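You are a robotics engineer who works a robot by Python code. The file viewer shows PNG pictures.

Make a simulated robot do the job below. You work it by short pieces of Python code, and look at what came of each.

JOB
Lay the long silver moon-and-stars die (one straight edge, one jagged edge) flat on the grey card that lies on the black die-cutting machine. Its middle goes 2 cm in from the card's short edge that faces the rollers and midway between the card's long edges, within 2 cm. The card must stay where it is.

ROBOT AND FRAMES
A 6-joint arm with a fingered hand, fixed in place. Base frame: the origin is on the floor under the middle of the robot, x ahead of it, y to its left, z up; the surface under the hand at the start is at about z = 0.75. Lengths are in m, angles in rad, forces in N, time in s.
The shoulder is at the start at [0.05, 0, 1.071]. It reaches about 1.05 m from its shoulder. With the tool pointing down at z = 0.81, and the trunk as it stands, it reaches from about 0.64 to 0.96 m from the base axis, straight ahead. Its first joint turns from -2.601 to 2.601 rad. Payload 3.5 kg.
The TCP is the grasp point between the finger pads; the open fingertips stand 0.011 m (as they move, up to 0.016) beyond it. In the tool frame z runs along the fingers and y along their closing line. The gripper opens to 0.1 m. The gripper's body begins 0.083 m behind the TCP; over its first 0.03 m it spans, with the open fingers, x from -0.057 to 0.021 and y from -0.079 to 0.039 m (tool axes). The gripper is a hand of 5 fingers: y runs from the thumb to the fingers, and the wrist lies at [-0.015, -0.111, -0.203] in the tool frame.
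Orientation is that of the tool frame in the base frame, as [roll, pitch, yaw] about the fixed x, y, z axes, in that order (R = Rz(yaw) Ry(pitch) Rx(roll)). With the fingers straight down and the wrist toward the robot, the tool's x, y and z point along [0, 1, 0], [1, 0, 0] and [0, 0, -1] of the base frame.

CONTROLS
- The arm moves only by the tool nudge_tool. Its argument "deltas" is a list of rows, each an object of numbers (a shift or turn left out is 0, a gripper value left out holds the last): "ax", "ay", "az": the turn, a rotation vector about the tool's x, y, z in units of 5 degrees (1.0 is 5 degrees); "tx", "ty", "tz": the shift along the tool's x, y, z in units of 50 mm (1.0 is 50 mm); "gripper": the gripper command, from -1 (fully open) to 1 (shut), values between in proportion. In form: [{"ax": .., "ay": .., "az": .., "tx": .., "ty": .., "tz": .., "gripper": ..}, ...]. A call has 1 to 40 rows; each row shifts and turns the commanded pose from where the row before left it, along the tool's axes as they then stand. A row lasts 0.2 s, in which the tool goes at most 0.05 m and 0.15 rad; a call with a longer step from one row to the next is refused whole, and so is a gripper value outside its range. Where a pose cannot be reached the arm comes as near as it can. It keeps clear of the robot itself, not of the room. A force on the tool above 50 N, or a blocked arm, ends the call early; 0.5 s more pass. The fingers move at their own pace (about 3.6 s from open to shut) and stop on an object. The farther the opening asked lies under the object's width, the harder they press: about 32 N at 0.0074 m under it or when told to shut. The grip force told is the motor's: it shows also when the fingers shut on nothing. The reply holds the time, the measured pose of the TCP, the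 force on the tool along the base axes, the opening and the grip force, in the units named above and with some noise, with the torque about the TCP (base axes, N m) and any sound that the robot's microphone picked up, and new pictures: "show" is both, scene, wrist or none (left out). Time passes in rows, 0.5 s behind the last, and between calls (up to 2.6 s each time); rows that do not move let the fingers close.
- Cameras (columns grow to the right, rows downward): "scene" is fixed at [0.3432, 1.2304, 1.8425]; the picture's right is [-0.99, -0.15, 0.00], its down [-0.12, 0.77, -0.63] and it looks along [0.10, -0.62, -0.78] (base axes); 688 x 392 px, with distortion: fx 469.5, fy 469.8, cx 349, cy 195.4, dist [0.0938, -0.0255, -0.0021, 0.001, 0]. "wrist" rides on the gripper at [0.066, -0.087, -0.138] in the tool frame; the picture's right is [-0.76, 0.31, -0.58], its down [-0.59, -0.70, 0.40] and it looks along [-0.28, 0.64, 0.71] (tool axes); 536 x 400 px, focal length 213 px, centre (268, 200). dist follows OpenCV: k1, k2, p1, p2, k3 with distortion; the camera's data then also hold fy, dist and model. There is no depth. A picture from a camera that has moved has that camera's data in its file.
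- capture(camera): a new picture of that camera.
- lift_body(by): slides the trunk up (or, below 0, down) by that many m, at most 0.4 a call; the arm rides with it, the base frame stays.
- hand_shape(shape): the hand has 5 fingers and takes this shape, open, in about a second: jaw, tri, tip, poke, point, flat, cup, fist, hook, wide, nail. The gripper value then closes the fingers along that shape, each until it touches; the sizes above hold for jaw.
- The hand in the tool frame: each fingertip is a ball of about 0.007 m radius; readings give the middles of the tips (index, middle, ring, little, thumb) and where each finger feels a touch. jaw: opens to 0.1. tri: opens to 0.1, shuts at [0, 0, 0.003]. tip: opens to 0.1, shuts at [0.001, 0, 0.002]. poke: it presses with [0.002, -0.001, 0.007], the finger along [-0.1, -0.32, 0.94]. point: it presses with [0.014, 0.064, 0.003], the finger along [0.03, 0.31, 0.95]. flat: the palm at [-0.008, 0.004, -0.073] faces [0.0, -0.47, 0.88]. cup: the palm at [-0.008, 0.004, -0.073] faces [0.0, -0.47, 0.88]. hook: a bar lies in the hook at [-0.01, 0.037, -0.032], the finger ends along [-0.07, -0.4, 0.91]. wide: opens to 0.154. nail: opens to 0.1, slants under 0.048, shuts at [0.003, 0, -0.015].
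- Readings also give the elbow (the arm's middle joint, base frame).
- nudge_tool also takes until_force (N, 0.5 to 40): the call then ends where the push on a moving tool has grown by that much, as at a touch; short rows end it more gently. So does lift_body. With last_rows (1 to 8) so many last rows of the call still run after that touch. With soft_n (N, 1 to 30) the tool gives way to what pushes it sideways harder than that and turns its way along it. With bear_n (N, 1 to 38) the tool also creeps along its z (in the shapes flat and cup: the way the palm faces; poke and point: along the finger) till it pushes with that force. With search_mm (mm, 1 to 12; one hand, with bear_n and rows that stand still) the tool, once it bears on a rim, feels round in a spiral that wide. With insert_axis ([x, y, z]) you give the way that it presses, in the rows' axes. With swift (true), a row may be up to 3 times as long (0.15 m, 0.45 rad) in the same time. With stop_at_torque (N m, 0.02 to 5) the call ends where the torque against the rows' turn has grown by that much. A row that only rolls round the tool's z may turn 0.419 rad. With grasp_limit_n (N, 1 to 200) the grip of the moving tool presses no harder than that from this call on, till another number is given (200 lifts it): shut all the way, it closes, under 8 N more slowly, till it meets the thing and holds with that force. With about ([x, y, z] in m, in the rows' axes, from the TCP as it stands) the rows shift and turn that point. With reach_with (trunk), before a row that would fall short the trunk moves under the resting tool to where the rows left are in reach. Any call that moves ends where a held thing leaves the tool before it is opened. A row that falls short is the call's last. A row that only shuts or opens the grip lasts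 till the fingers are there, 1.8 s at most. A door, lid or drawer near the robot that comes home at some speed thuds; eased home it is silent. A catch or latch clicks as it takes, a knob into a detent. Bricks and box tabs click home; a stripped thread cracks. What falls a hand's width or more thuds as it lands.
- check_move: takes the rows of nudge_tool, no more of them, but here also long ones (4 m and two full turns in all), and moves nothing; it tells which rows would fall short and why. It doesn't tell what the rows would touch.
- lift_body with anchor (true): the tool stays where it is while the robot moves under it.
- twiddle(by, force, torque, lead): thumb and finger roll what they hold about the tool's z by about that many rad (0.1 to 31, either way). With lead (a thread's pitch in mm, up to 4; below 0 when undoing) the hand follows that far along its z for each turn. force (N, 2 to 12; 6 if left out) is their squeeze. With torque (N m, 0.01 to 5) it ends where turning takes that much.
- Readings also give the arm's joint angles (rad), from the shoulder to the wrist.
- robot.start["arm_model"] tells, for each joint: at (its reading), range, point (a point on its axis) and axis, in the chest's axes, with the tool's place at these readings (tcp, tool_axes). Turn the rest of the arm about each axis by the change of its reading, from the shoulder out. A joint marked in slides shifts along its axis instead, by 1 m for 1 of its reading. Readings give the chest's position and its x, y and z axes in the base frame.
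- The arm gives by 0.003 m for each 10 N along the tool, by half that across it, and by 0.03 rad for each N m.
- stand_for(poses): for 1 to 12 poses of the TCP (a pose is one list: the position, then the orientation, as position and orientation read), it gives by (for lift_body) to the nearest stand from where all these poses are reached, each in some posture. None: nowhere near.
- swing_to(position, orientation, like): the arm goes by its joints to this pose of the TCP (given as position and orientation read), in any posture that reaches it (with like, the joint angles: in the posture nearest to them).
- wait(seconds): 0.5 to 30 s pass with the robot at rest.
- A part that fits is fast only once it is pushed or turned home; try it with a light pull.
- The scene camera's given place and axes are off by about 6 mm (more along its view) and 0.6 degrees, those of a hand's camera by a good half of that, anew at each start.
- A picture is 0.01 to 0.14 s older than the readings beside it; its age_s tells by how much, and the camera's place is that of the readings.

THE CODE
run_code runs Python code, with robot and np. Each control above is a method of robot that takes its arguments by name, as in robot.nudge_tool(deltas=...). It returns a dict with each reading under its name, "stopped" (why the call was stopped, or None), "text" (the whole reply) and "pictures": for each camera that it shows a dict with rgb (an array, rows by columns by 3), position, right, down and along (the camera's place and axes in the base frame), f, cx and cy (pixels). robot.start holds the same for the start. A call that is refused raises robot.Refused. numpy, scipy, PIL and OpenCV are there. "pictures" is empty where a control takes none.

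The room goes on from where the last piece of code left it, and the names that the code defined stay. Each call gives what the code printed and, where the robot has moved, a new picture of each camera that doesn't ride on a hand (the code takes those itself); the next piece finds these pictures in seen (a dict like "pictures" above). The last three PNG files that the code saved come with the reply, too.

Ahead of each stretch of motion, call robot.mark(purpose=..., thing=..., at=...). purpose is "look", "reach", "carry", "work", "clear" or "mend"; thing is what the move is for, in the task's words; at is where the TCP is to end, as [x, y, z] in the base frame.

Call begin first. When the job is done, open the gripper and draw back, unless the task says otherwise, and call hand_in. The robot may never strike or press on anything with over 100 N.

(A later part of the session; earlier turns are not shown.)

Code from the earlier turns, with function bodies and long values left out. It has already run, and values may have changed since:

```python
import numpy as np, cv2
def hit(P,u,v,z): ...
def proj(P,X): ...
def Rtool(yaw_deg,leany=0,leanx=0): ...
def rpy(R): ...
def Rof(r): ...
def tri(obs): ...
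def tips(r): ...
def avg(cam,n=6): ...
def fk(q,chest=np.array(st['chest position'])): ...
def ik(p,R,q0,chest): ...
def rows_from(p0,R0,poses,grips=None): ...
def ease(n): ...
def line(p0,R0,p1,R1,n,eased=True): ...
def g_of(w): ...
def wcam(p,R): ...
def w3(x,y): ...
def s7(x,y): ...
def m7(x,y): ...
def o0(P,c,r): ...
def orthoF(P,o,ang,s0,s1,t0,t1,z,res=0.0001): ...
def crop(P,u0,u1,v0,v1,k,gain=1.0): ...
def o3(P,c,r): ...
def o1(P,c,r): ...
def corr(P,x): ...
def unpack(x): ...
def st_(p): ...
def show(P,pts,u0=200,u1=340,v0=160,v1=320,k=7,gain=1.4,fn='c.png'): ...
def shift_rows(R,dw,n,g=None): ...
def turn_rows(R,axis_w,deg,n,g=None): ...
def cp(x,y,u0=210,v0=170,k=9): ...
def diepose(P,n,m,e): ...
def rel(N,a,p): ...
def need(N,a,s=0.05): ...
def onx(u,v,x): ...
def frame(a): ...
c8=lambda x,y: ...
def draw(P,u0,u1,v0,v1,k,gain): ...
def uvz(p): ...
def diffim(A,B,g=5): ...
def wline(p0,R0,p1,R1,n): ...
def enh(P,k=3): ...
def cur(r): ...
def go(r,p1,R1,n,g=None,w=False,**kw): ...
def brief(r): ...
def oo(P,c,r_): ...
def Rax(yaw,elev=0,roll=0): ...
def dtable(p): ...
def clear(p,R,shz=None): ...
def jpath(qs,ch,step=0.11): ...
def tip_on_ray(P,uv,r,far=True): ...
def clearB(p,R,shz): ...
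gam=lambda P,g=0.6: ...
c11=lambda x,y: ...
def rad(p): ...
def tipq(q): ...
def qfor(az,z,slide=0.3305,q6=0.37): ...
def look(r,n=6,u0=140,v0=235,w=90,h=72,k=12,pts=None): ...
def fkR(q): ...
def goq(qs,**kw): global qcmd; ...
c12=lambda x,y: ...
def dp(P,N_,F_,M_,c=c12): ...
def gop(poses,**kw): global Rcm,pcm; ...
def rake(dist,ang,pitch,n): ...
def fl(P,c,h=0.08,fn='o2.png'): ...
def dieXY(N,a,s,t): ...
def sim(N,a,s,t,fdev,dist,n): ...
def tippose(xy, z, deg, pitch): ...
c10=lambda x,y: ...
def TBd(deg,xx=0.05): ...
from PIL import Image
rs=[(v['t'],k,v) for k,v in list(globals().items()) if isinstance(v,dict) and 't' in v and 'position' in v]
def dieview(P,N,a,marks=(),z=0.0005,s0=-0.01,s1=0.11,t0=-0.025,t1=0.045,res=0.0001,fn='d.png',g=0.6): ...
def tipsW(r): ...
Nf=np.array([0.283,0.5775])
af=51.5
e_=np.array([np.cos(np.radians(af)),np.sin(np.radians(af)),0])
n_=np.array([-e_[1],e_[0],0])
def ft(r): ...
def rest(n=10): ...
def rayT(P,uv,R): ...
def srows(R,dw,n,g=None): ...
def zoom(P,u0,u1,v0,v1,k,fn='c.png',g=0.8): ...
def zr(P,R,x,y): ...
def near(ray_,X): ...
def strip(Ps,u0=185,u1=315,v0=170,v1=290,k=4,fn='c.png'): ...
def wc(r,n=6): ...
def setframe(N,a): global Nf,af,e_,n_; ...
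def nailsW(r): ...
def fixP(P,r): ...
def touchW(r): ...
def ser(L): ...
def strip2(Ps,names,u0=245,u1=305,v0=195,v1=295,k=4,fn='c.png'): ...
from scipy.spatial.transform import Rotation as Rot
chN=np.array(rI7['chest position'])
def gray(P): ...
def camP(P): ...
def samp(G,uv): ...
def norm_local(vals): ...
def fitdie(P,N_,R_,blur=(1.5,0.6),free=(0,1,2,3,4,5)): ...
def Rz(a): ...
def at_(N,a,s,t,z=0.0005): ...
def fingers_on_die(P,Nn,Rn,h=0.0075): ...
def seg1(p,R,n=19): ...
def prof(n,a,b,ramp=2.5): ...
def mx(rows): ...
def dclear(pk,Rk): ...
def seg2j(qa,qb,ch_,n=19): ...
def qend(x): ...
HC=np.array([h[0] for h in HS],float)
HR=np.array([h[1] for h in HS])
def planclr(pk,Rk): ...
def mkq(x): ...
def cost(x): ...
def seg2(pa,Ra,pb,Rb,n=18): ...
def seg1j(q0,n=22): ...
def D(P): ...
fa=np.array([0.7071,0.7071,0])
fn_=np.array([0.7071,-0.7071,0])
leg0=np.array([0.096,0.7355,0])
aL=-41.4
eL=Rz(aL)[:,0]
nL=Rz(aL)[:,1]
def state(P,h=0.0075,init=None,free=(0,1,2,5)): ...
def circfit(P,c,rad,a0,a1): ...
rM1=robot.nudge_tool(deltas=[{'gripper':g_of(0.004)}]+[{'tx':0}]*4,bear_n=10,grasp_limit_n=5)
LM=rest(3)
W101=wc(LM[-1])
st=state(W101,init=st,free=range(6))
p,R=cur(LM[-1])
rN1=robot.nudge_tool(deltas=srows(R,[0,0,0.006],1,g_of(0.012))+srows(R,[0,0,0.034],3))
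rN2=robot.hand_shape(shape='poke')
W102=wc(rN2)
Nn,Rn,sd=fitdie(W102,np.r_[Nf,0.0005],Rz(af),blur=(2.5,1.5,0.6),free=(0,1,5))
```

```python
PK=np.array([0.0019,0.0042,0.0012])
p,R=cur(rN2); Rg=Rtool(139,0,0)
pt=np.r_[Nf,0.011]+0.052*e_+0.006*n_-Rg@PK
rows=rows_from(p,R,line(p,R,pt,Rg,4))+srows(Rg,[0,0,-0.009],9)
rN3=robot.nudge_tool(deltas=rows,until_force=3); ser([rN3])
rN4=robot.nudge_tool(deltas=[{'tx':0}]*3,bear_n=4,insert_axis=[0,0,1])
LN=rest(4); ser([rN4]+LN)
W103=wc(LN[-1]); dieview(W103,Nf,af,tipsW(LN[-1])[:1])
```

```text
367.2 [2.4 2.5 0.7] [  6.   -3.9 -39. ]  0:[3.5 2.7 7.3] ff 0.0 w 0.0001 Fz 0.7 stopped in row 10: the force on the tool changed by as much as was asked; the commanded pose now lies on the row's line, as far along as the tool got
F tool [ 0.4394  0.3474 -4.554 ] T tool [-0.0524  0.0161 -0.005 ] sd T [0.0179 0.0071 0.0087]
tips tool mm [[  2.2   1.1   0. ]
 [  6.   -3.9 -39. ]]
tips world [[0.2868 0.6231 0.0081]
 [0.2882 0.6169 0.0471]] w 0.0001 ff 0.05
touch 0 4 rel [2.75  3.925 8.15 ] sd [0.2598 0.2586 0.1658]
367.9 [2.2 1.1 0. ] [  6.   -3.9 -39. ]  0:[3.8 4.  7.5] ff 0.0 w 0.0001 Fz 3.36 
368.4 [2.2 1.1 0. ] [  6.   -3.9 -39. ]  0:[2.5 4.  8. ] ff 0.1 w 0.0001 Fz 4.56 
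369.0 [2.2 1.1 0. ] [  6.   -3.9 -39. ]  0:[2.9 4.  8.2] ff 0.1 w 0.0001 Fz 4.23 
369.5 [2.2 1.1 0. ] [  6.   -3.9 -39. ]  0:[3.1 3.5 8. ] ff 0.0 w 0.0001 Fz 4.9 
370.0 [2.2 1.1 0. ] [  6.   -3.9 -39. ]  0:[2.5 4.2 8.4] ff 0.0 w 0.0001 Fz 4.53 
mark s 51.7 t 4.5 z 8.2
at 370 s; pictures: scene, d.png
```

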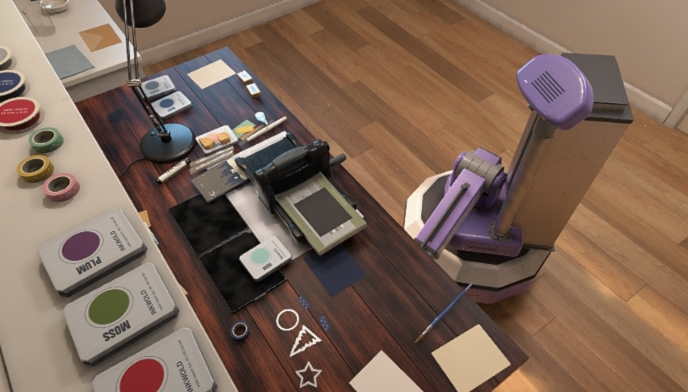

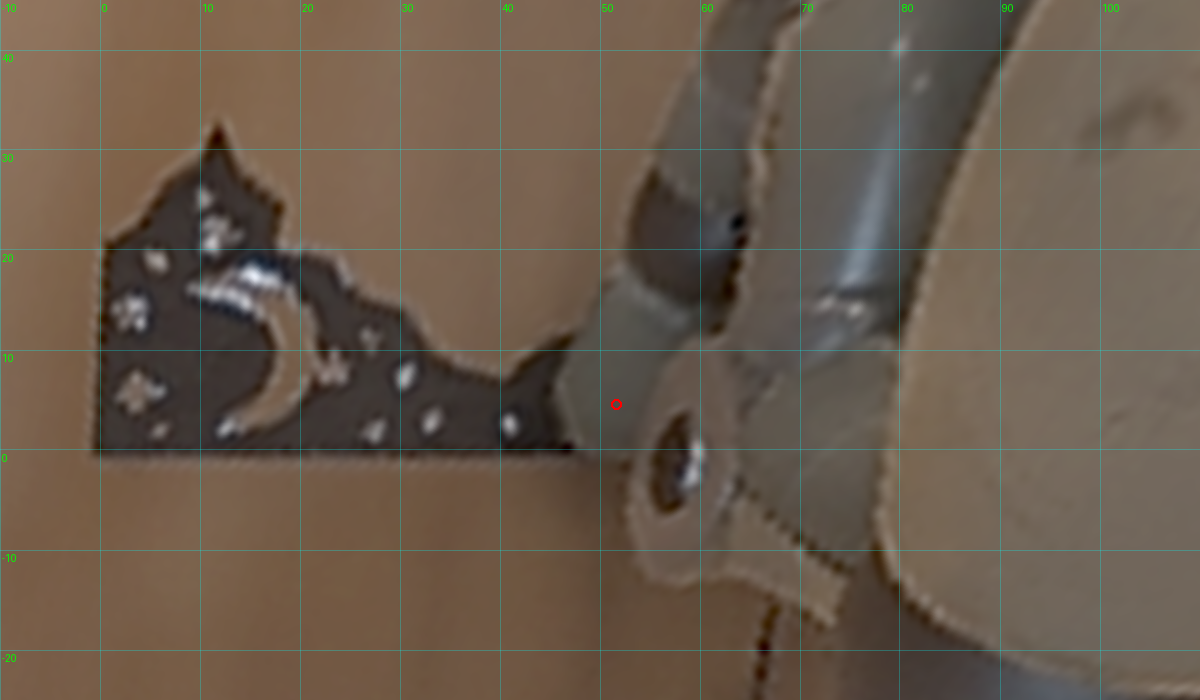

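```python
p,R=cur(LN[-1])
a0=fitdie(W103,np.r_[Nf,0.0005],Rz(af),blur=(2.5,1.5,0.6),free=(0,1,5))
rN5=robot.nudge_tool(deltas=srows(R,0.006*e_,4),bear_n=4.5,insert_axis=[0,0,1]); ser([rN5]); print(rN5['ft_force'],np.array(rN5['position'])-p)
W104=wc(rN5); a1=fitdie(W104,a0[0]+0.002*e_,a0[1],blur=(3.5,2.5,1.5,0.6),free=(0,1,5)); print((a1[0]-a0[0])*1000,a1[2])
dieview(W104,Nf,af,tipsW(rN5)[:1])
```

```text
371.1 [2.2 1.1 0. ] [  6.   -3.9 -39. ]  0:[2.4 3.7 8.7] ff 0.2 w 0.0001 Fz 4.3 
[-0.9, -1.1, 4.3] [0.0039 0.0034 0.0003]
[-0.0587  0.251   0.    ] 0.17761999745935098
mark s 56.7 t 3.3 z 8.5
at 371 s; pictures: scene, d.png
```

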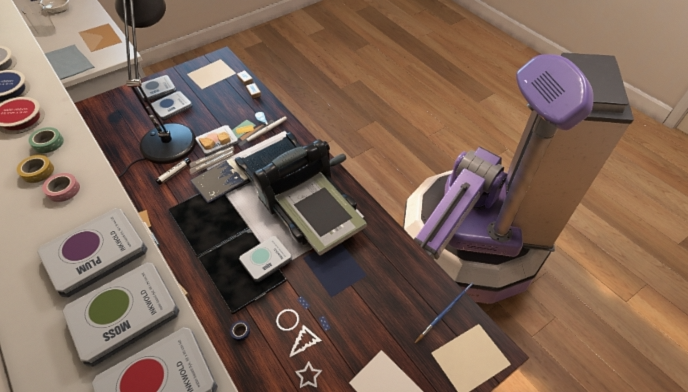

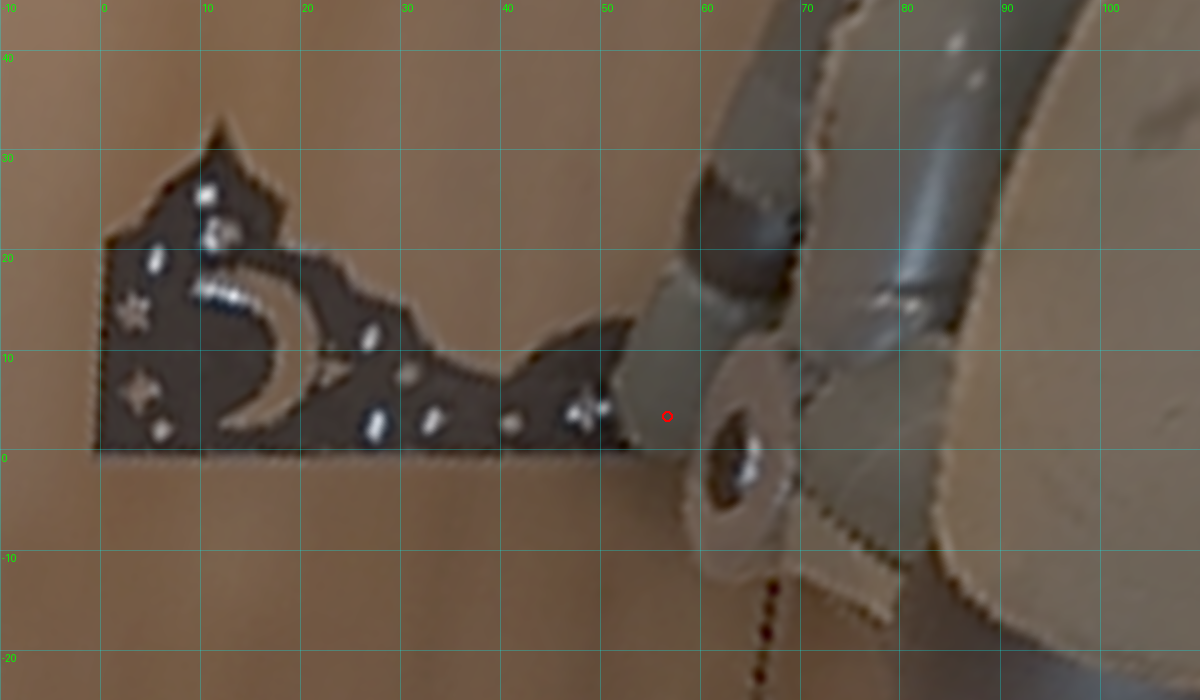

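```python
p,R=cur(rN5); PT=np.array([0.0141,0.0628,-0.004])
pt=np.r_[Nf,0.03]+0.051*e_+0.0062*n_-Rg@PT
poses=[(p+(pt-p)*np.array([b,b,min(1,2.5*b**0.8)]),Rg) for b in (0.04,0.2,0.5,0.8,0.95,1)]
rO1=robot.nudge_tool(deltas=rows_from(p,R,poses))
rO2=robot.hand_shape(shape='point'); rO2=robot.wait(seconds=0.5); print(rO2['fingertips'])
W105=wc(rO2); a1=fitdie(W105,a1[0],a1[1],blur=(2.5,1.5,0.6),free=(0,1,5)); setframe(a1[0],np.degrees(np.arctan2(a1[1][1,0],a1[1][0,0]))); print(Nf,af,a1[2])
p,R=cur(rO2); pt=np.r_[Nf,0.010]+0.051*e_+0.0065*n_-Rg@PT
rO3=robot.nudge_tool(deltas=rows_from(p,R,line(p,R,pt,Rg,4))+srows(Rg,[0,0,-0.008],8),until_force=2.5); ser([rO3]); print(rO3['fingertips'])
W106=wc(rO3); dieview(W106,Nf,af,tipsW(rO3)[:1])
```

```text
[[0.0147, 0.0615, -0.0043], [-0.0094, -0.0193, -0.0449], [-0.0224, -0.0217, -0.0511], [-0.0345, -0.0193, -0.0541], [0.0182, 0.0305, -0.0249]]
[0.2602 0.5775] 54.47050214472026 0.22188218577757363
377.6 [14.2 63.1 -3. ] [ 17.1  30.2 -23.9]  0:[0.  0.5 4.7] ff 0.0 w 0.0935 Fz 1.9 stopped in row 11: the force on the tool changed by as much as was asked; the commanded pose now lies on the row's line, as far along as the tool got
[[0.0142, 0.0631, -0.003], [-0.0094, -0.0193, -0.0449], [-0.0224, -0.0217, -0.0511], [-0.035, -0.0201, -0.0548], [0.0171, 0.0302, -0.0239]]
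mark s 50.6 t 6.1 z 4.5
at 378 s; pictures: scene, d.png
```

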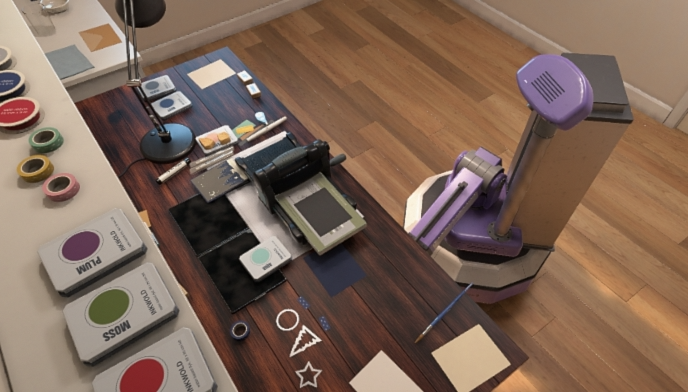

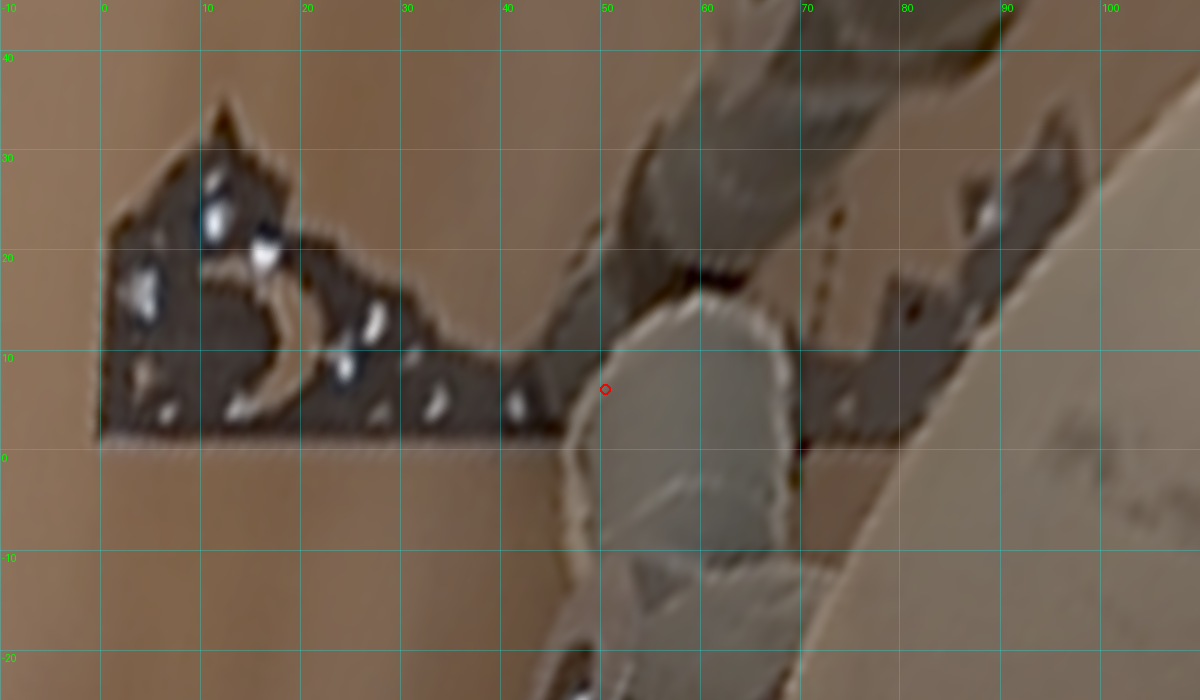

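```python
NT=np.array([0.0,0.028,0.0106])
foot=leg0+0.018*fa
def scoop_pose(th,rho,Ls=0.098,foot=foot,yaw=-45):
    Rk=Rtool(yaw,0,rho); back=Rz(yaw)[:,0]
    return foot+Ls*(np.cos(np.radians(th))*back+[0,0,np.sin(np.radians(th))])-Rk@NT,Rk
q=np.array([-1.4,1.15,0,0.28,-0.3,-1.2,2.0])
for th,rho in ((0,22),(0,27),(0,35),(15,55),(30,84),(45,92),(55,99),(62,99),(40,50)):
    pk,Rk=scoop_pose(th,rho); q=ik(pk,Rk,q,chN)
    print(th,rho,pk,q,'clr %.3f'%clear(pk,Rk,chN[2]),'floor %.3f'%np.min((pk+HC[2:]@Rk.T)[:,2]-HR[2:]),robot.stand_for(poses=[list(map(float,pk))+list(map(float,rpy(Rk)))])['text'])
p,R=cur(rO3); PTc=np.array([0.0142,0.063,0.0015]); c0=p+R@PTc
NL=leg0+0.0075*fa+0.004*fn_; c1=NL+0.051*eL+0.006*nL; c1[2]=c0[2]
dang=aL-af; print(c0,c1,dang)
fr=prof(24,0,24,4)
poses=[(c0+(c1-c0)*b-Rz(dang*b)@R@PTc,Rz(dang*b)@R) for b in fr]
rows=rows_from(p,R,poses); print(mx(rows),robot.check_move(deltas=rows)['text'],min(clear(a,b,chN[2]) for a,b in poses))
```

```text
0 22 [0.1625 0.6945 0.0203] [-1.4511  1.2262 -0.      0.2721 -0.2074 -1.3948  2.2903] clr -0.013 floor 0.025 by: 0.0
0 27 [0.1638 0.6932 0.0222] [-1.4262  1.2243 -0.      0.2584 -0.1429 -1.3326  2.253 ] clr 0.009 floor 0.024 by: 0.0
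0 35 [0.1661 0.6909 0.0247] [-1.3839  1.2163 -0.      0.2385 -0.0297 -1.237   2.1795] clr 0.045 floor 0.021 by: 0.0
15 55 [0.1704 0.6865 0.0544] [-1.2746  1.2039  0.      0.1956  0.316  -1.0749  1.927 ] clr 0.060 floor 0.034 by: 0.0
30 84 [0.1741 0.6828 0.078 ] [-1.1358  1.1096  0.      0.1818  0.9424 -1.0149  1.435 ] clr 0.074 floor 0.035 by: 0.0
45 92 [0.1659 0.691  0.0969] [-1.128   1.0966 -0.      0.1842  1.1082 -1.0399  1.3348] clr 0.065 floor 0.049 by: 0.0
55 99 [0.159  0.698  0.1063] [-1.1259  1.0743 -0.      0.1916  1.2544 -1.0672  1.2433] clr 0.053 floor 0.050 by: None
62 99 [0.1518 0.7052 0.1125] [-1.1421  1.0849 -0.      0.1917  1.2539 -1.057   1.26  ] clr 0.043 floor 0.057 by: 0.0
40 50 [0.1548 0.7021 0.0913] [-1.3296  1.2764  0.      0.2     0.2116 -1.1665  2.0425] clr 0.037 floor 0.075 by: 0.0
[ 0.2847  0.6222 -0.    ] [ 0.1464  0.7087 -0.    ] -95.87050214472026
(np.float64(0.270231109206571), np.float64(0.08366279589828293)) would fall short: row 10, 11, 12, 13, 14, 15, 16, 17, 18, 19, 20, 21, 22, 23 (row 10: the arm would meet the robot's body; short by 0.012 m and 0.087 rad; another posture of the arm reaches the last pose; with reach_with the robot looks for a place from which the rows are in reach)
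fingertips at the last pose, as now bent (base frame): [[0.147, 0.709, 0.006], [0.102, 0.637, 0.047], [0.109, 0.624, 0.053], [0.118, 0.618, 0.057], [0.12, 0.689, 0.026]] 0.04805576746241905
at 378 s; pictures: scene
```

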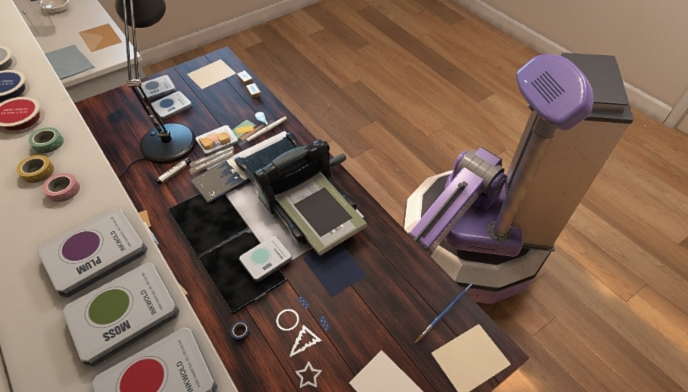

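```python
NL=leg0+0.012*fa+0.005*fn_; c1=NL+0.051*eL+0.006*nL; c1[2]=c0[2]
cc=np.array([0.285,0.765,c0[2]])
fr=prof(26,0,26,4)
poses=[((1-b)**2*c0+2*b*(1-b)*cc+b*b*c1-Rz(dang*b)@R@PTc,Rz(dang*b)@R) for b in fr]
q=np.array(rO3['joint angles']); out=[]
for a,b in poses: q=ik(a,b,q,chN); out.append(q)
print(np.array(out)[:,[0,1,4,5,6]].T)
rows=rows_from(p,R,poses); print(mx(rows),robot.check_move(deltas=rows)['text'],min(clear(a,b,chN[2]) for a,b in poses))
```

```text
[[-0.9393 -0.9432 -0.9502 -0.9611 -0.9752 -0.9912 -1.0091 -1.0289 -1.0508 -1.0747 -1.1007 -1.1288 -1.159  -1.1911 -1.225  -1.2607 -1.2979 -1.3364
  -1.376  -1.4164 -1.4573 -1.4984 -1.5344 -1.5599 -1.5751 -1.5802]
 [ 1.1409  1.1402  1.1389  1.1366  1.1336  1.1301  1.1262  1.1221  1.1177  1.1131  1.1085  1.1039  1.0995  1.0952  1.0914  1.0879  1.0851  1.0828
   1.0813  1.0805  1.0805  1.0812  1.0825  1.0837  1.0846  1.0849]
 [ 0.7111  0.7154  0.7217  0.7284  0.7327  0.7329  0.7283  0.7178  0.6999  0.6728  0.6341  0.5805  0.5083  0.4138  0.2941  0.1505 -0.0094 -0.1721
  -0.3222 -0.4492 -0.5495 -0.6247 -0.6725 -0.6981 -0.7105 -0.7142]
 [-1.1819 -1.1621 -1.1285 -1.0801 -1.0233 -0.9649 -0.9054 -0.845  -0.7842 -0.7237 -0.6644 -0.6074 -0.5544 -0.5076 -0.47   -0.4447 -0.4347 -0.4418
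  -0.4654 -0.5036 -0.5532 -0.6113 -0.6671 -0.709  -0.7347 -0.7434]
 [-1.7741 -1.7505 -1.7105 -1.6532 -1.5854 -1.5143 -1.4389 -1.3579 -1.2698 -1.1725 -1.0633 -0.9388 -0.7953 -0.6286 -0.436  -0.2185  0.0163  0.2549
   0.4821  0.6874  0.8672  1.023   1.1425  1.2199  1.2636  1.2778]]
(np.float64(0.30807590788538386), np.float64(0.07605708718025717)) every row is in reach
fingertips at the last pose, as now bent (base frame): [[0.151, 0.712, 0.006], [0.106, 0.639, 0.047], [0.113, 0.627, 0.053], [0.122, 0.62, 0.057], [0.124, 0.692, 0.026]] 0.0480000663375162
at 378 s; pictures: scene
```

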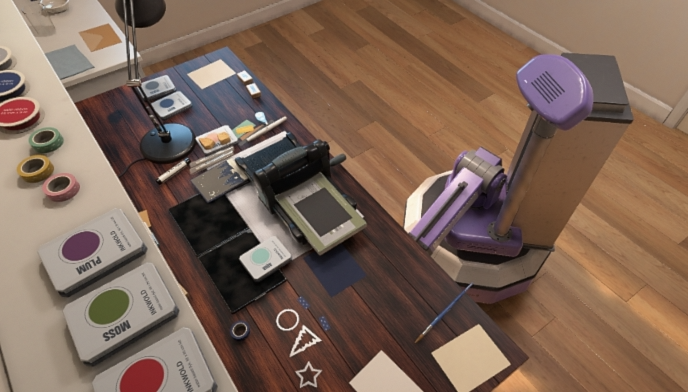

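```python
robot.mark(purpose='mend',thing='moon-and-stars die',at=[float(x) for x in poses[-1][0]])
rows_drag=rows
rO4=robot.nudge_tool(deltas=[{'tx':0}]*2+rows_drag[:5],bear_n=4,insert_axis=[0,0,1]); ser([rO4]); print(rO4['ft_force'])
W107=wc(rO4); fl(W107,[0.28,0.64]); print(tipsW(rO4)[0], dang*fr[4])
```

```text
379.6 [12.6 62.6 -3.9] [ 17.1  30.2 -23.9]  0:[0.1 0.6 4.2] ff 0.1 w 0.0935 Fz 2.8 
[0.4, -0.5, 2.8]
[0.2832 0.6585 0.0056] -13.073250292461854
at 380 s; pictures: scene, o2.png
```

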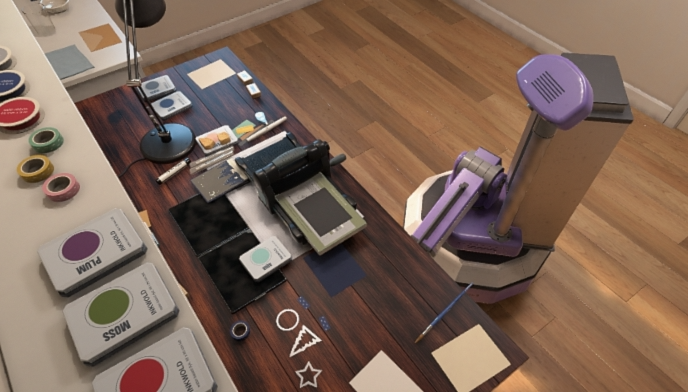

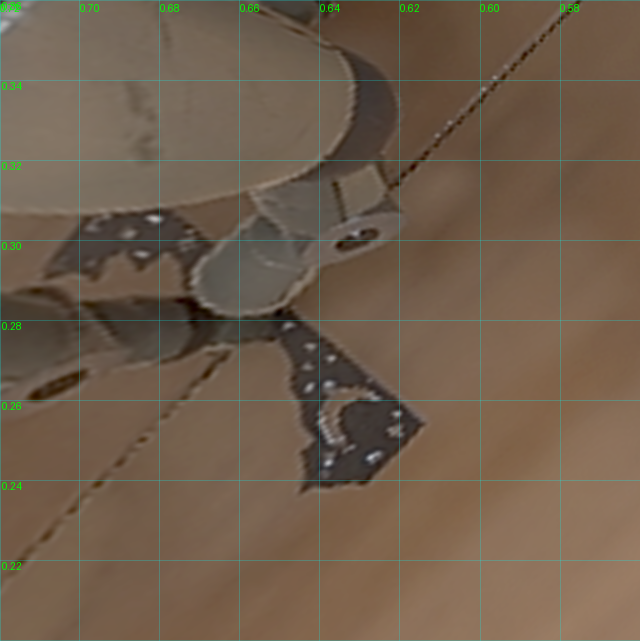

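```python
p,R=cur(rO4); c0=p+R@PTc; c1=np.array([0.178,0.712,c0[2]]); cc=np.array([0.262,0.745,c0[2]])
fr=prof(11,0,11,1.5); dang=-78
poses=[((1-b)**2*c0+2*b*(1-b)*cc+b*b*c1-Rz(dang*b)@R@PTc,Rz(dang*b)@R) for b in fr]
rows=rows_from(p,R,poses); c=robot.check_move(deltas=rows); print(mx(rows),c['text'])
assert 'every row is in reach' in c['text']
rO5=robot.nudge_tool(deltas=rows,bear_n=2.5,insert_axis=[0,0,1]); ser([rO5]); print(rO5['ft_force'],rO5['orientation'])
W108=wc(rO5); fl(W108,[0.17,0.72]); print(tipsW(rO5)[0])
```

```text
(np.float64(0.4930806510683731), np.float64(0.1408300155057495)) every row is in reach
fingertips at the last pose, as now bent (base frame): [[0.18, 0.711, 0.004], [0.141, 0.635, 0.045], [0.149, 0.624, 0.051], [0.158, 0.618, 0.055], [0.154, 0.689, 0.024]]
382.4 [14.7 63.4 -3.1] [ 17.1  30.2 -23.9]  0:[0.4 0.1 4.3] ff 0.0 w 0.0 Fz 2.1 
[1.0, 0.4, 2.1] [3.134, 0.01, 2.406]
[0.1789 0.7135 0.0053]
at 382 s; pictures: scene, o2.png
```

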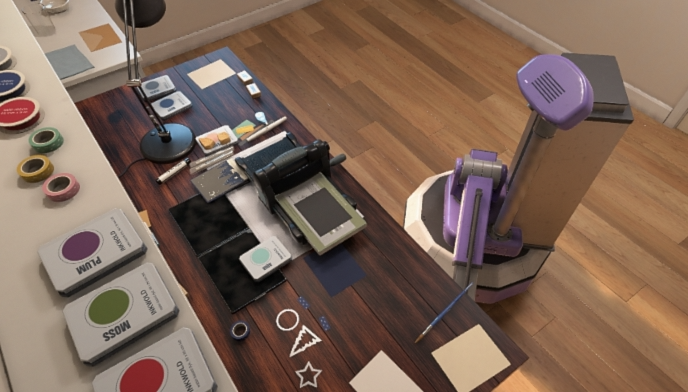

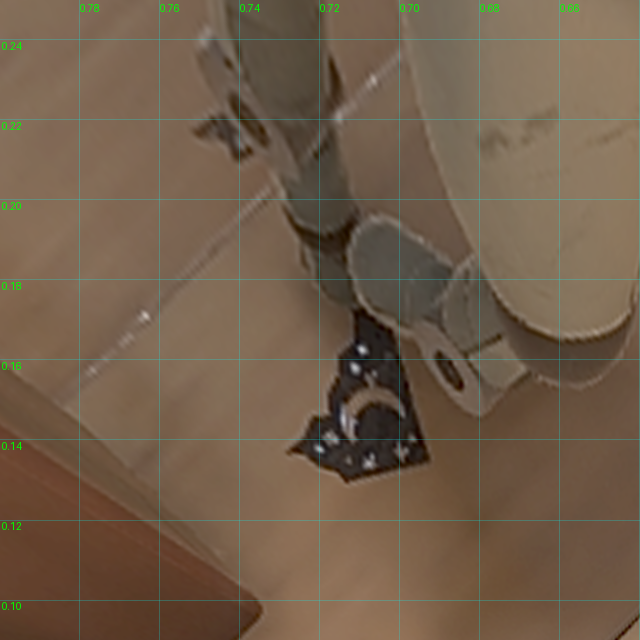

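```python
p,R=cur(rO5); c0=p+R@PTc
rows=rows_from(p,R,[(p+np.array([-0.0145,0.026,0])*b,R) for b in prof(5,0,5,1.5)])
rO6=robot.nudge_tool(deltas=rows,bear_n=2.5,insert_axis=[0,0,1]); ser([rO6])
p,R=cur(rO6)
rO7=go(rO6,p+[0.0,0,0.008],R,1)
pm=np.array([0.205,0.70,0.05]); Rm=Rtool(15,0,15)
p,R=cur(rO7); poses=line(p,R,pm,Rm,8); print(min(clear(a,b,chN[2]) for a,b in poses),[round(float((a+b@PTc)[2]),3) for a,b in poses])
W109=wc(rO7); fl(W109,[0.16,0.74])
```

```text
383.8 [12.8 62.  -3.1] [ 17.1  30.2 -23.9]  0:[ 0.3 -1.3  4.7] ff 0.2 w 0.0931 Fz 4.6 
-0.013016604584006726 [0.008, 0.011, 0.015, 0.02, 0.024, 0.027, 0.03, 0.032]
at 384 s; pictures: scene, o2.png
```

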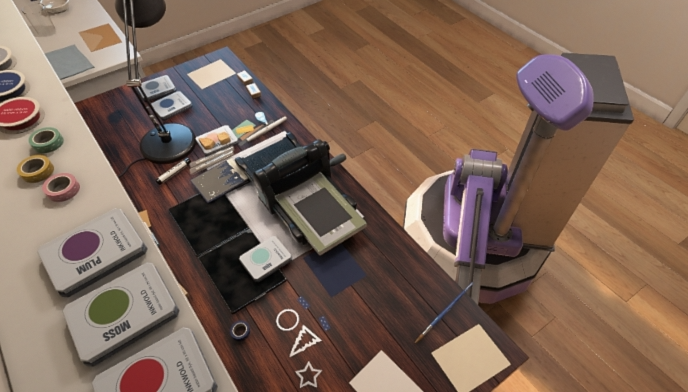

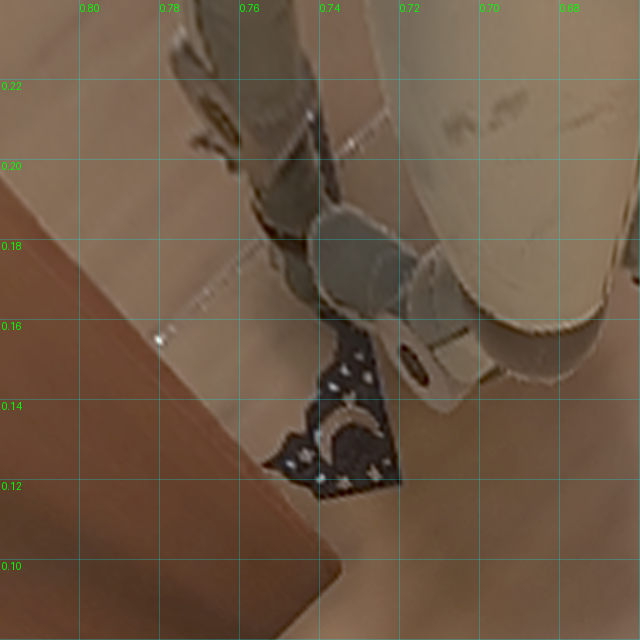

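```python
a1=fitdie(W109,np.array([0.119,0.7193,0.0005]),Rz(11.5),blur=(2.5,1.5,0.6),free=(0,1,5)); setframe(a1[0],np.degrees(np.arctan2(a1[1][1,0],a1[1][0,0]))); print(Nf,af,a1[2])
NTm=np.array([-0.0035,0.028,0.0103])
Rp=Rtool(60,12,15); ps=np.r_[Nf,0.004]+0.071*e_+0.020*n_-Rp@NTm
robot.mark(purpose='mend',thing='moon-and-stars die',at=[float(x) for x in ps])
p,R=cur(rO7); pm=ps+[-0.01,-0.01,0.03]; poses=line(p,R,pm,Rtool(55,8,8),5); print(min(clear(a,b,chN[2]) for a,b in poses),[round(float((a+b@PTc)[2]),3) for a,b in poses])
rP1=go(rO7,pm,Rtool(55,8,8),5)
rP2=robot.hand_shape(shape='tip')
p,R=cur(rP2)
rP3=robot.nudge_tool(deltas=rows_from(p,R,line(p,R,ps+[0,0,0.005],Rp,13),g_of(0.03)),grasp_limit_n=20)
rP3=robot.wait(seconds=0.5); ser([rP3]); print(tipsW(rP3))
W110=wc(rP3); dieview(W110,Nf,af,[cur(rP3)[0]+cur(rP3)[1]@NTm])
```

```text
[0.1187 0.7192] 12.755799273400553 0.33003222845380026
0.019725686010949046 [0.011, 0.02, 0.03, 0.038, 0.043]
390.2 [ 0.4 21.8  2.7] [  0.2 -22.3   3.4]  ff 0.1 w 0.0336 Fz -0.01 
[[0.1813 0.7482 0.0167]
 [0.1617 0.7101 0.027 ]]
mark s 71.8 t 16.1 z 7.2
at 390 s; pictures: scene, d.png
```

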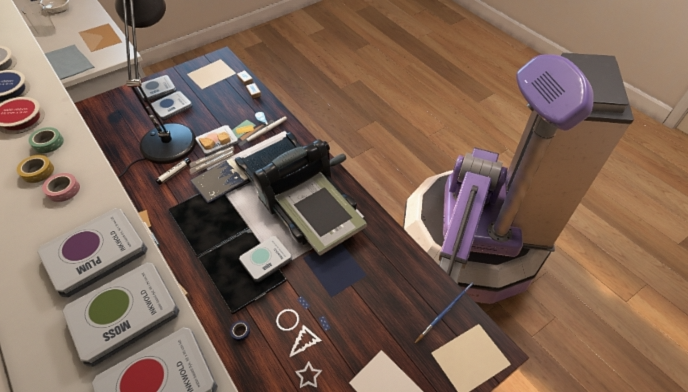

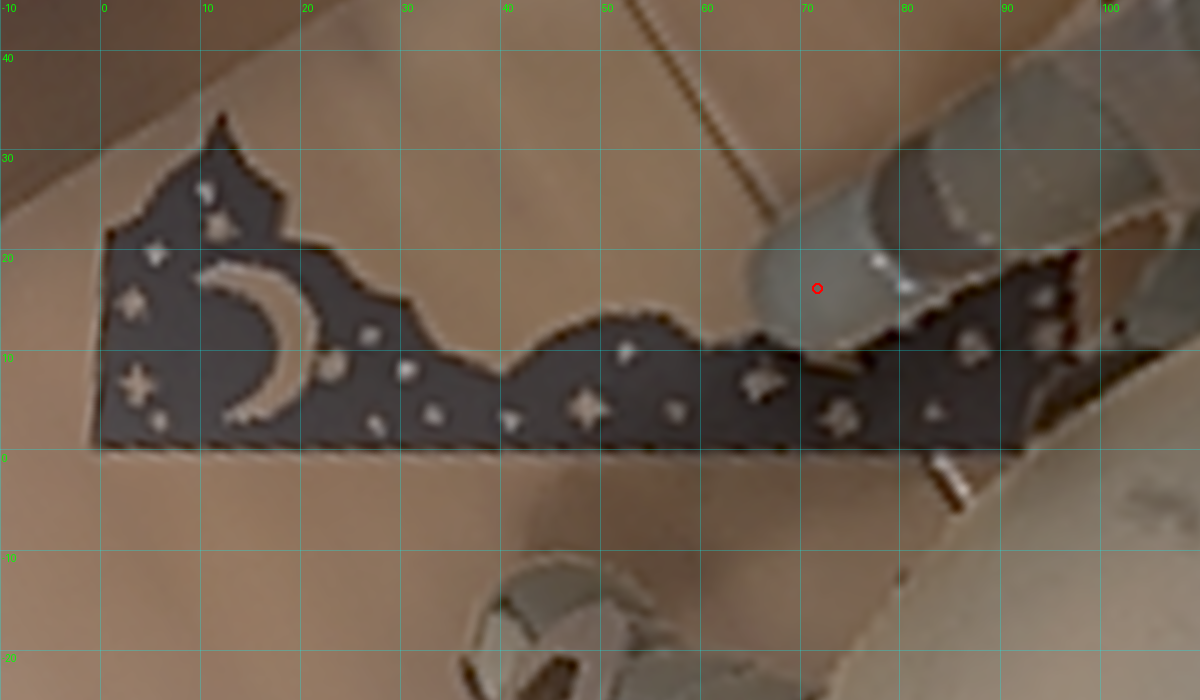

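```python
print(rP3['text']); print(ps,rpy(Rp))
p,R=cur(rP3)
NTm=np.array([-0.0035,0.0268,0.0093])
Cc=np.r_[Nf,0]+0.003*e_+0.010*n_
def arc_poses(a0,a1,n,rad,Rf,z=0.0):
    out=[]
    for b in prof(n,0,n,2):
        Rk=Rf(b); out.append((Cc+rad*Rz(a0+(a1-a0)*b)[:,0]+[0,0,z]-Rk@NTm,Rk))
    return out
Rf=lambda b:Rtool(60-30*b,12,15+8*b)
poses=arc_poses(af+7,-38,14,0.068,Rf); q=np.array(rP3['joint angles'])
print([round(ik(a,b,q,chN)[1],3) for a,b in poses],min(clear(a,b,chN[2]) for a,b in poses))
print(robot.check_move(deltas=rows_from(p,R,poses))['text'])
```

```text
t: 390.2
position: [0.1728, 0.7296, 0.0246]
orientation: [-2.885, -0.206, 2.612]
ft_force: [-0.1, -0.5, -0.2]
mean force: [-0.32, 0.09, -0.01]
wrist_torque: [-0.06, 0.0, -0.01]
gripper_width: 0.0336
finger_force: 0.1
shape: tip
fingertips: [[0.0004, 0.0218, 0.0027], [-0.0091, -0.0125, -0.0317], [-0.0238, -0.0162, -0.0411], [-0.0343, -0.016, -0.0472], [0.0002, -0.0223, 0.0034]]
joint angles: [-1.347, 1.197, 0.0, 0.237, 0.096, -0.768, 0.293]
elbow: [0.1746, 0.5641, 0.2783]
trunk travel left (down, up): [0.0, 0.71]
chest position: [-0.0012, 0.0011, 0.5032]
chest axes: [[1.0, 0.0, 0.0002], [0.0, 1.0, -0.0023], [-0.0002, 0.0023, 1.0]]
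[0.1715 0.7332 0.0215] [-2.8797932657906435, -0.2094395102393194, 2.6179938779914944]
[np.float64(1.186), np.float64(1.186), np.float64(1.185), np.float64(1.184), np.float64(1.182), np.float64(1.181), np.float64(1.18), np.float64(1.178), np.float64(1.177), np.float64(1.176), np.float64(1.174), np.float64(1.173), np.float64(1.172), np.float64(1.171)] 0.011819125969891084
every row is in reach
fingertips at the last pose, as now bent (base frame): [[0.171, 0.689, 0.009], [0.165, 0.665, 0.052], [0.173, 0.651, 0.059], [0.182, 0.642, 0.063], [0.137, 0.666, 0.027]]
at 390 s; pictures: scene
```

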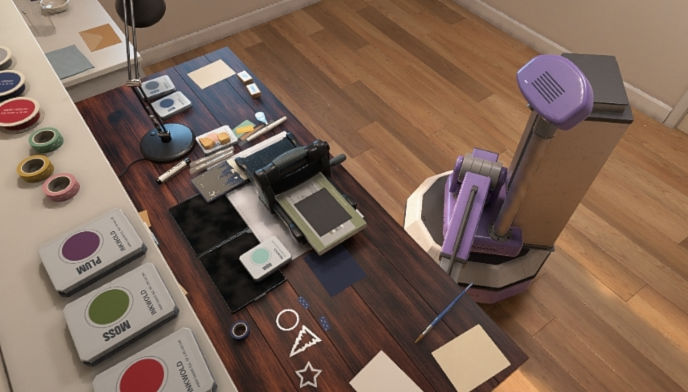

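```python
rows=srows(R,0.002*n_-0.001*e_+[0,0,-0.004],2)+srows(R,[0,0,-0.009],9)
rP4=robot.nudge_tool(deltas=rows,until_force=2.5); ser([rP4])
p,R=cur(rP4); z0=(p+R@NTm)[2]; print('nail z',z0)
Rf=lambda b:Rz(-8*b)@R
poses=arc_poses(af+6,-38,14,0.068,Rf,z0); print(min(clear(a,b,chN[2]) for a,b in poses))
rP5=robot.nudge_tool(deltas=[{'tx':0}]+rows_from(p,R,poses),bear_n=3,insert_axis=[float(x) for x in -R[2]]); ser([rP5]); print(rP5['ft_force'])
W111=wc(rP5); fl(W111,[0.15,0.72])
```

```text
392.7 [ 0.2 20.8  2.9] [  0.2 -22.3   3.4]  0:[-6.1  4.1  6.9] ff 0.0 w 0.0344 Fz 0.8 stopped in row 10: the force on the tool changed by as much as was asked; the commanded pose now lies on the row's line, as far along as the tool got
nail z 0.00082109322637159
0.01301522475044952
396.1 [ 0.2 22.3  3.9] [  0.2 -22.3   3.4]  0:[-5.6  4.   5.8] ff 0.0 w 0.0278 Fz 6.8 
[1.6, 1.3, 6.8]
at 396 s; pictures: scene, o2.png
```

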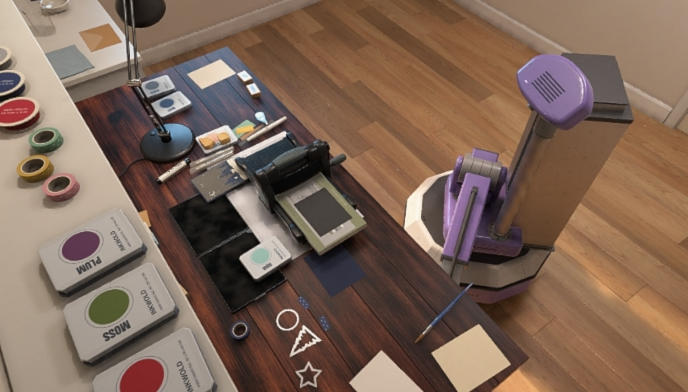

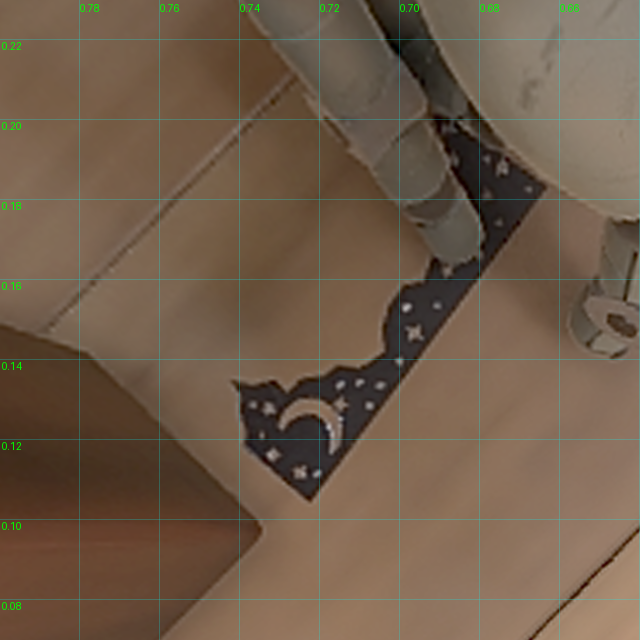

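```python
a1=fitdie(W111,np.array([0.1048,0.722,0.0005]),Rz(-37),blur=(2.5,1.5,0.6),free=(0,1,2,5)); print(a1[0],a1[2])
a1=fitdie(W111,np.array([0.1048,0.722,0.0005]),Rz(-37),blur=(2.5,1.5,0.6),free=(0,1,5)); setframe(a1[0],np.degrees(np.arctan2(a1[1][1,0],a1[1][0,0]))); print(Nf,af,a1[2])
p,R=cur(rP5); NTm=np.array([-0.0055,0.026,0.0097])
pa=np.r_[Nf,0.003]+0.044*e_-0.007*n_-R@NTm
poses=[(p+[0,0,0.005],R),(p+0.35*(pa-p)+[0,0,0.007],R),(p+0.8*(pa-p)+[0,0,0.005],R),(pa,R)]
print(min(clear(a,b,chN[2]) for a,b in poses),clear(pa+0.02*n_,R,chN[2]))
X=pa+0.02*n_+HC@R.T; print([round(float(dtable(x)-r_),3) for x,r_ in zip(X,HR)])
```

```text
[0.1045 0.7222 0.0012] 0.18449907432806656
[0.1046 0.7225] -36.92211775294008 0.18842193332157983
0.03835939434248613 0.03554901344287904
[0.042, 0.055, 0.059, 0.036, 0.06, 0.089, 0.037, 0.046, 0.067, 0.044, 0.076]
at 396 s; pictures: none, as the robot has not moved
```

```python
rP6=robot.nudge_tool(deltas=rows_from(p,R,poses))
rP7=robot.nudge_tool(deltas=srows(R,[0,0,-0.008],8),until_force=2.5); ser([rP7])
p,R=cur(rP7); tn=(p+R@NTm-np.r_[Nf,0])@n_; print(tn)
rows=rows_from(p,R,[(p+(0.012-tn)*n_*b,R) for b in prof(6,0,6,1.5)])
rP8=robot.nudge_tool(deltas=[{'tx':0}]+rows,bear_n=3,insert_axis=[float(x) for x in -R[2]]); ser([rP8])
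W112=wc(rP8); fl(W112,[0.15,0.72])
```

```text
398.6 [ 0.2 22.3  3.9] [  0.2 -22.3   3.4]  0:[-6.4  4.1  6.1] ff 0.2 w 0.0279 Fz 0.8 stopped in row 3: the force on the tool changed by as much as was asked; the commanded pose now lies on the row's line, as far along as the tool got
-0.008642219022569002
400.6 [ 0.2 22.3  3.9] [  0.2 -22.3   3.4]  0:[-4.4  3.7  6.1] ff 0.1 w 0.033 Fz 3.1
at 401 s; pictures: scene, o2.png
```

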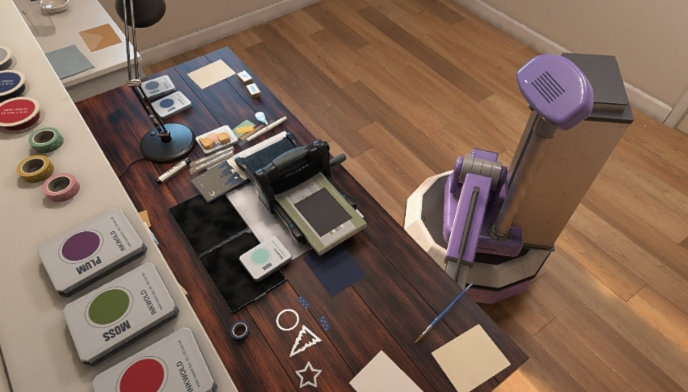

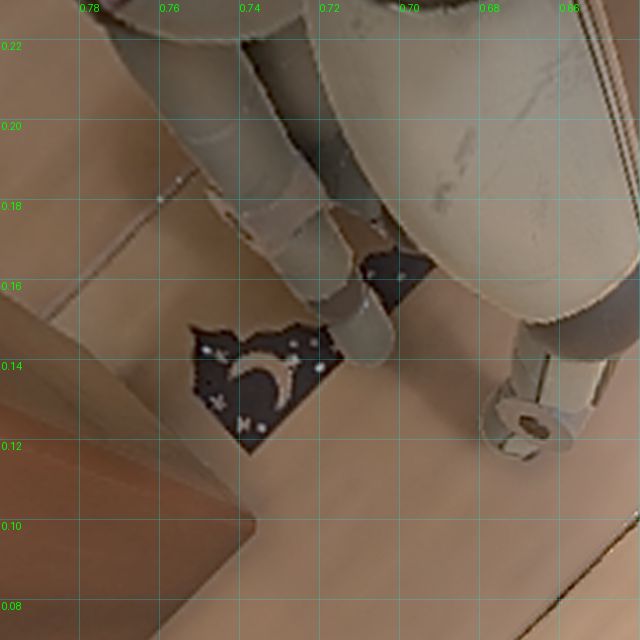

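```python
a1=fitdie(W112,np.array([0.1155,0.737,0.0005]),Rz(-44),blur=(2.5,1.5,0.6),free=(0,1,5)); setframe(a1[0],np.degrees(np.arctan2(a1[1][1,0],a1[1][0,0]))); print(Nf,af,a1[2])
ax_=np.array([0.986,0.15,0.07]); ax_/=np.linalg.norm(ax_); ad_=np.array([-0.055,-0.1,0.993]); ad_-=ax_*(ad_@ax_); ad_/=np.linalg.norm(ad_)
An=np.c_[ax_,np.cross(ad_,ax_),ad_]
NT=np.array([-0.0011,0.0266,0.0098])
def Rsc(psi,az=-40): return Rtool(az,0,90-psi)@An.T
foot=leg0+0.024*fa+0.001*fn_
def scoop_pose(th,psi,Ls=0.098,az=-41):
    Rk=Rsc(psi); return foot+Ls*(np.cos(np.radians(th))*Rz(az)[:,0]+[0,0,np.sin(np.radians(th))])-Rk@NT,Rk
q=np.array([-1.4,1.15,0,0.28,-0.3,-1.2,2.0])
for th,psi in ((0,65),(0,60),(0,55),(15,30),(30,0),(45,-8),(55,-15),(62,-15),(40,34)):
    pk,Rk=scoop_pose(th,psi); q=ik(pk,Rk,q,chN)
    print(th,psi,pk,q,'clr %.3f'%clear(pk,Rk,chN[2]),'floor %.3f'%np.min((pk+HC[2:]@Rk.T)[:,2]-HR[2:]),robot.stand_for(poses=[list(map(float,pk))+list(map(float,rpy(Rk)))])['text'])
p,R=cur(rP8); R1=Rsc(58); p1=np.r_[Nf,0.006]+0.106*e_+0.0105*n_-R1@NT
rv=Rot.from_matrix(R1@R.T).as_rotvec(); n=15
n0=p+R@NT; n1=p1+R1@NT; poses=[]
for k_,(a,b) in enumerate(zip(prof(n,1,n,2),prof(n,0.5,9,2))):
    Rk=Rot.from_rotvec(rv*a).as_matrix()@R; poses.append((n0+(n1-n0)*b+[0,0,0.012*np.sin(np.pi*((k_+1)/n)**0.6)]-Rk@NT,Rk))
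rows=rows_from(p,R,poses); print(mx(rows),[round(float(clear(a,b,chN[2])),3) for a,b in poses]); print(robot.check_move(deltas=rows)['text'])
```

```text
[0.1164 0.7375] -44.22020708951855 0.5163494822695115
0 65 [0.1687 0.6986 0.018 ] [-1.4755  1.2079 -0.      0.256  -0.3442 -1.2738  2.1854] clr -0.006 floor 0.021 by: 0.0
0 60 [0.17   0.6976 0.0198] [-1.4494  1.207   0.      0.2435 -0.2745 -1.2115  2.1509] clr 0.012 floor 0.020 by: 0.0
0 55 [0.1714 0.6964 0.0215] [-1.4221  1.2039 -0.      0.232  -0.1994 -1.151   2.1092] clr 0.032 floor 0.019 by: 0.0
15 30 [0.1771 0.6917 0.0525] [-1.2793  1.1883 -0.      0.1852  0.2762 -0.9442  1.7872] clr 0.062 floor 0.034 by: 0.0
30 0 [0.1809 0.6887 0.0762] [-1.1334  1.0946  0.      0.1802  0.9911 -0.9305  1.2593] clr 0.075 floor 0.034 by: 0.0
45 -8 [0.172  0.6966 0.0953] [-1.1271  1.0826 -0.      0.1836  1.1611 -0.9678  1.1682] clr 0.065 floor 0.045 by: 0.0
55 -15 [0.1645 0.7032 0.1047] [-1.1264  1.0613  0.      0.1915  1.3097 -1.0045  1.0868] clr 0.053 floor 0.046 by: None
62 -15 [0.1568 0.7099 0.111 ] [-1.1431  1.0715 -0.      0.1909  1.309  -0.993   1.103 ] clr 0.043 floor 0.052 by: None
40 34 [0.1609 0.7057 0.0896] [-1.3312  1.2579 -0.      0.1849  0.1739 -1.0249  1.8959] clr 0.039 floor 0.074 by: 0.0
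(np.float64(0.17065366627138118), np.float64(0.12336724880403892)) [0.037, 0.043, 0.04, 0.035, 0.032, 0.031, 0.034, 0.038, 0.039, 0.039, 0.04, 0.042, 0.046, 0.042, 0.04]
every row is in reach
fingertips at the last pose, as now bent (base frame): [[0.198, 0.673, 0.012], [0.178, 0.669, 0.056], [0.17, 0.656, 0.064], [0.166, 0.645, 0.069], [0.164, 0.694, 0.031]]
at 401 s; pictures: scene
```

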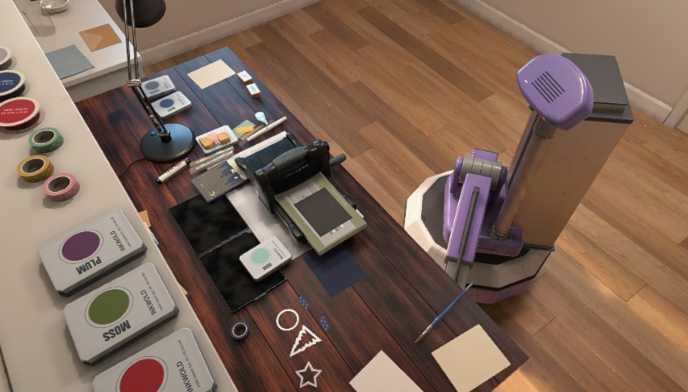

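```python
robot.mark(purpose='mend',thing='moon-and-stars die',at=[float(x) for x in p1])
rQ1=robot.nudge_tool(deltas=rows); ser([rQ1]); print(rQ1['joint angles'])
W113=wc(rQ1,8); a1=fitdie(W113,np.r_[Nf,0.0005],Rz(af),blur=(2.5,1.5,0.6),free=(0,1,5)); setframe(a1[0],np.degrees(np.arctan2(a1[1][1,0],a1[1][0,0]))); print(Nf,af,a1[2])
def nailE(r):
    p,R=cur(r); return [p+R@(NT+k_*0.0043*ax_) for k_ in (-1,1)]
dieview(W113,Nf,af,nailE(rQ1),s0=-0.02,s1=0.12)
Image.fromarray(np.uint8(gam(W113))).resize((1072,800),Image.LANCZOS).save('w.png')
```

```text
404.0 [ 0.2 22.3  3.9] [  0.2 -22.3   3.4]  ff 0.0 w 0.0286 Fz 0.2 
[-1.421, 1.206, 0.0, 0.225, -0.243, -1.18, 2.122]
[0.1212 0.7441] -47.02203124751398 0.2778028700212761
mark s 105.0 t 4.7 z 2.9
mark s 104.0 t 13.2 z 2.9
at 404 s; pictures: scene, d.png, w.png
```

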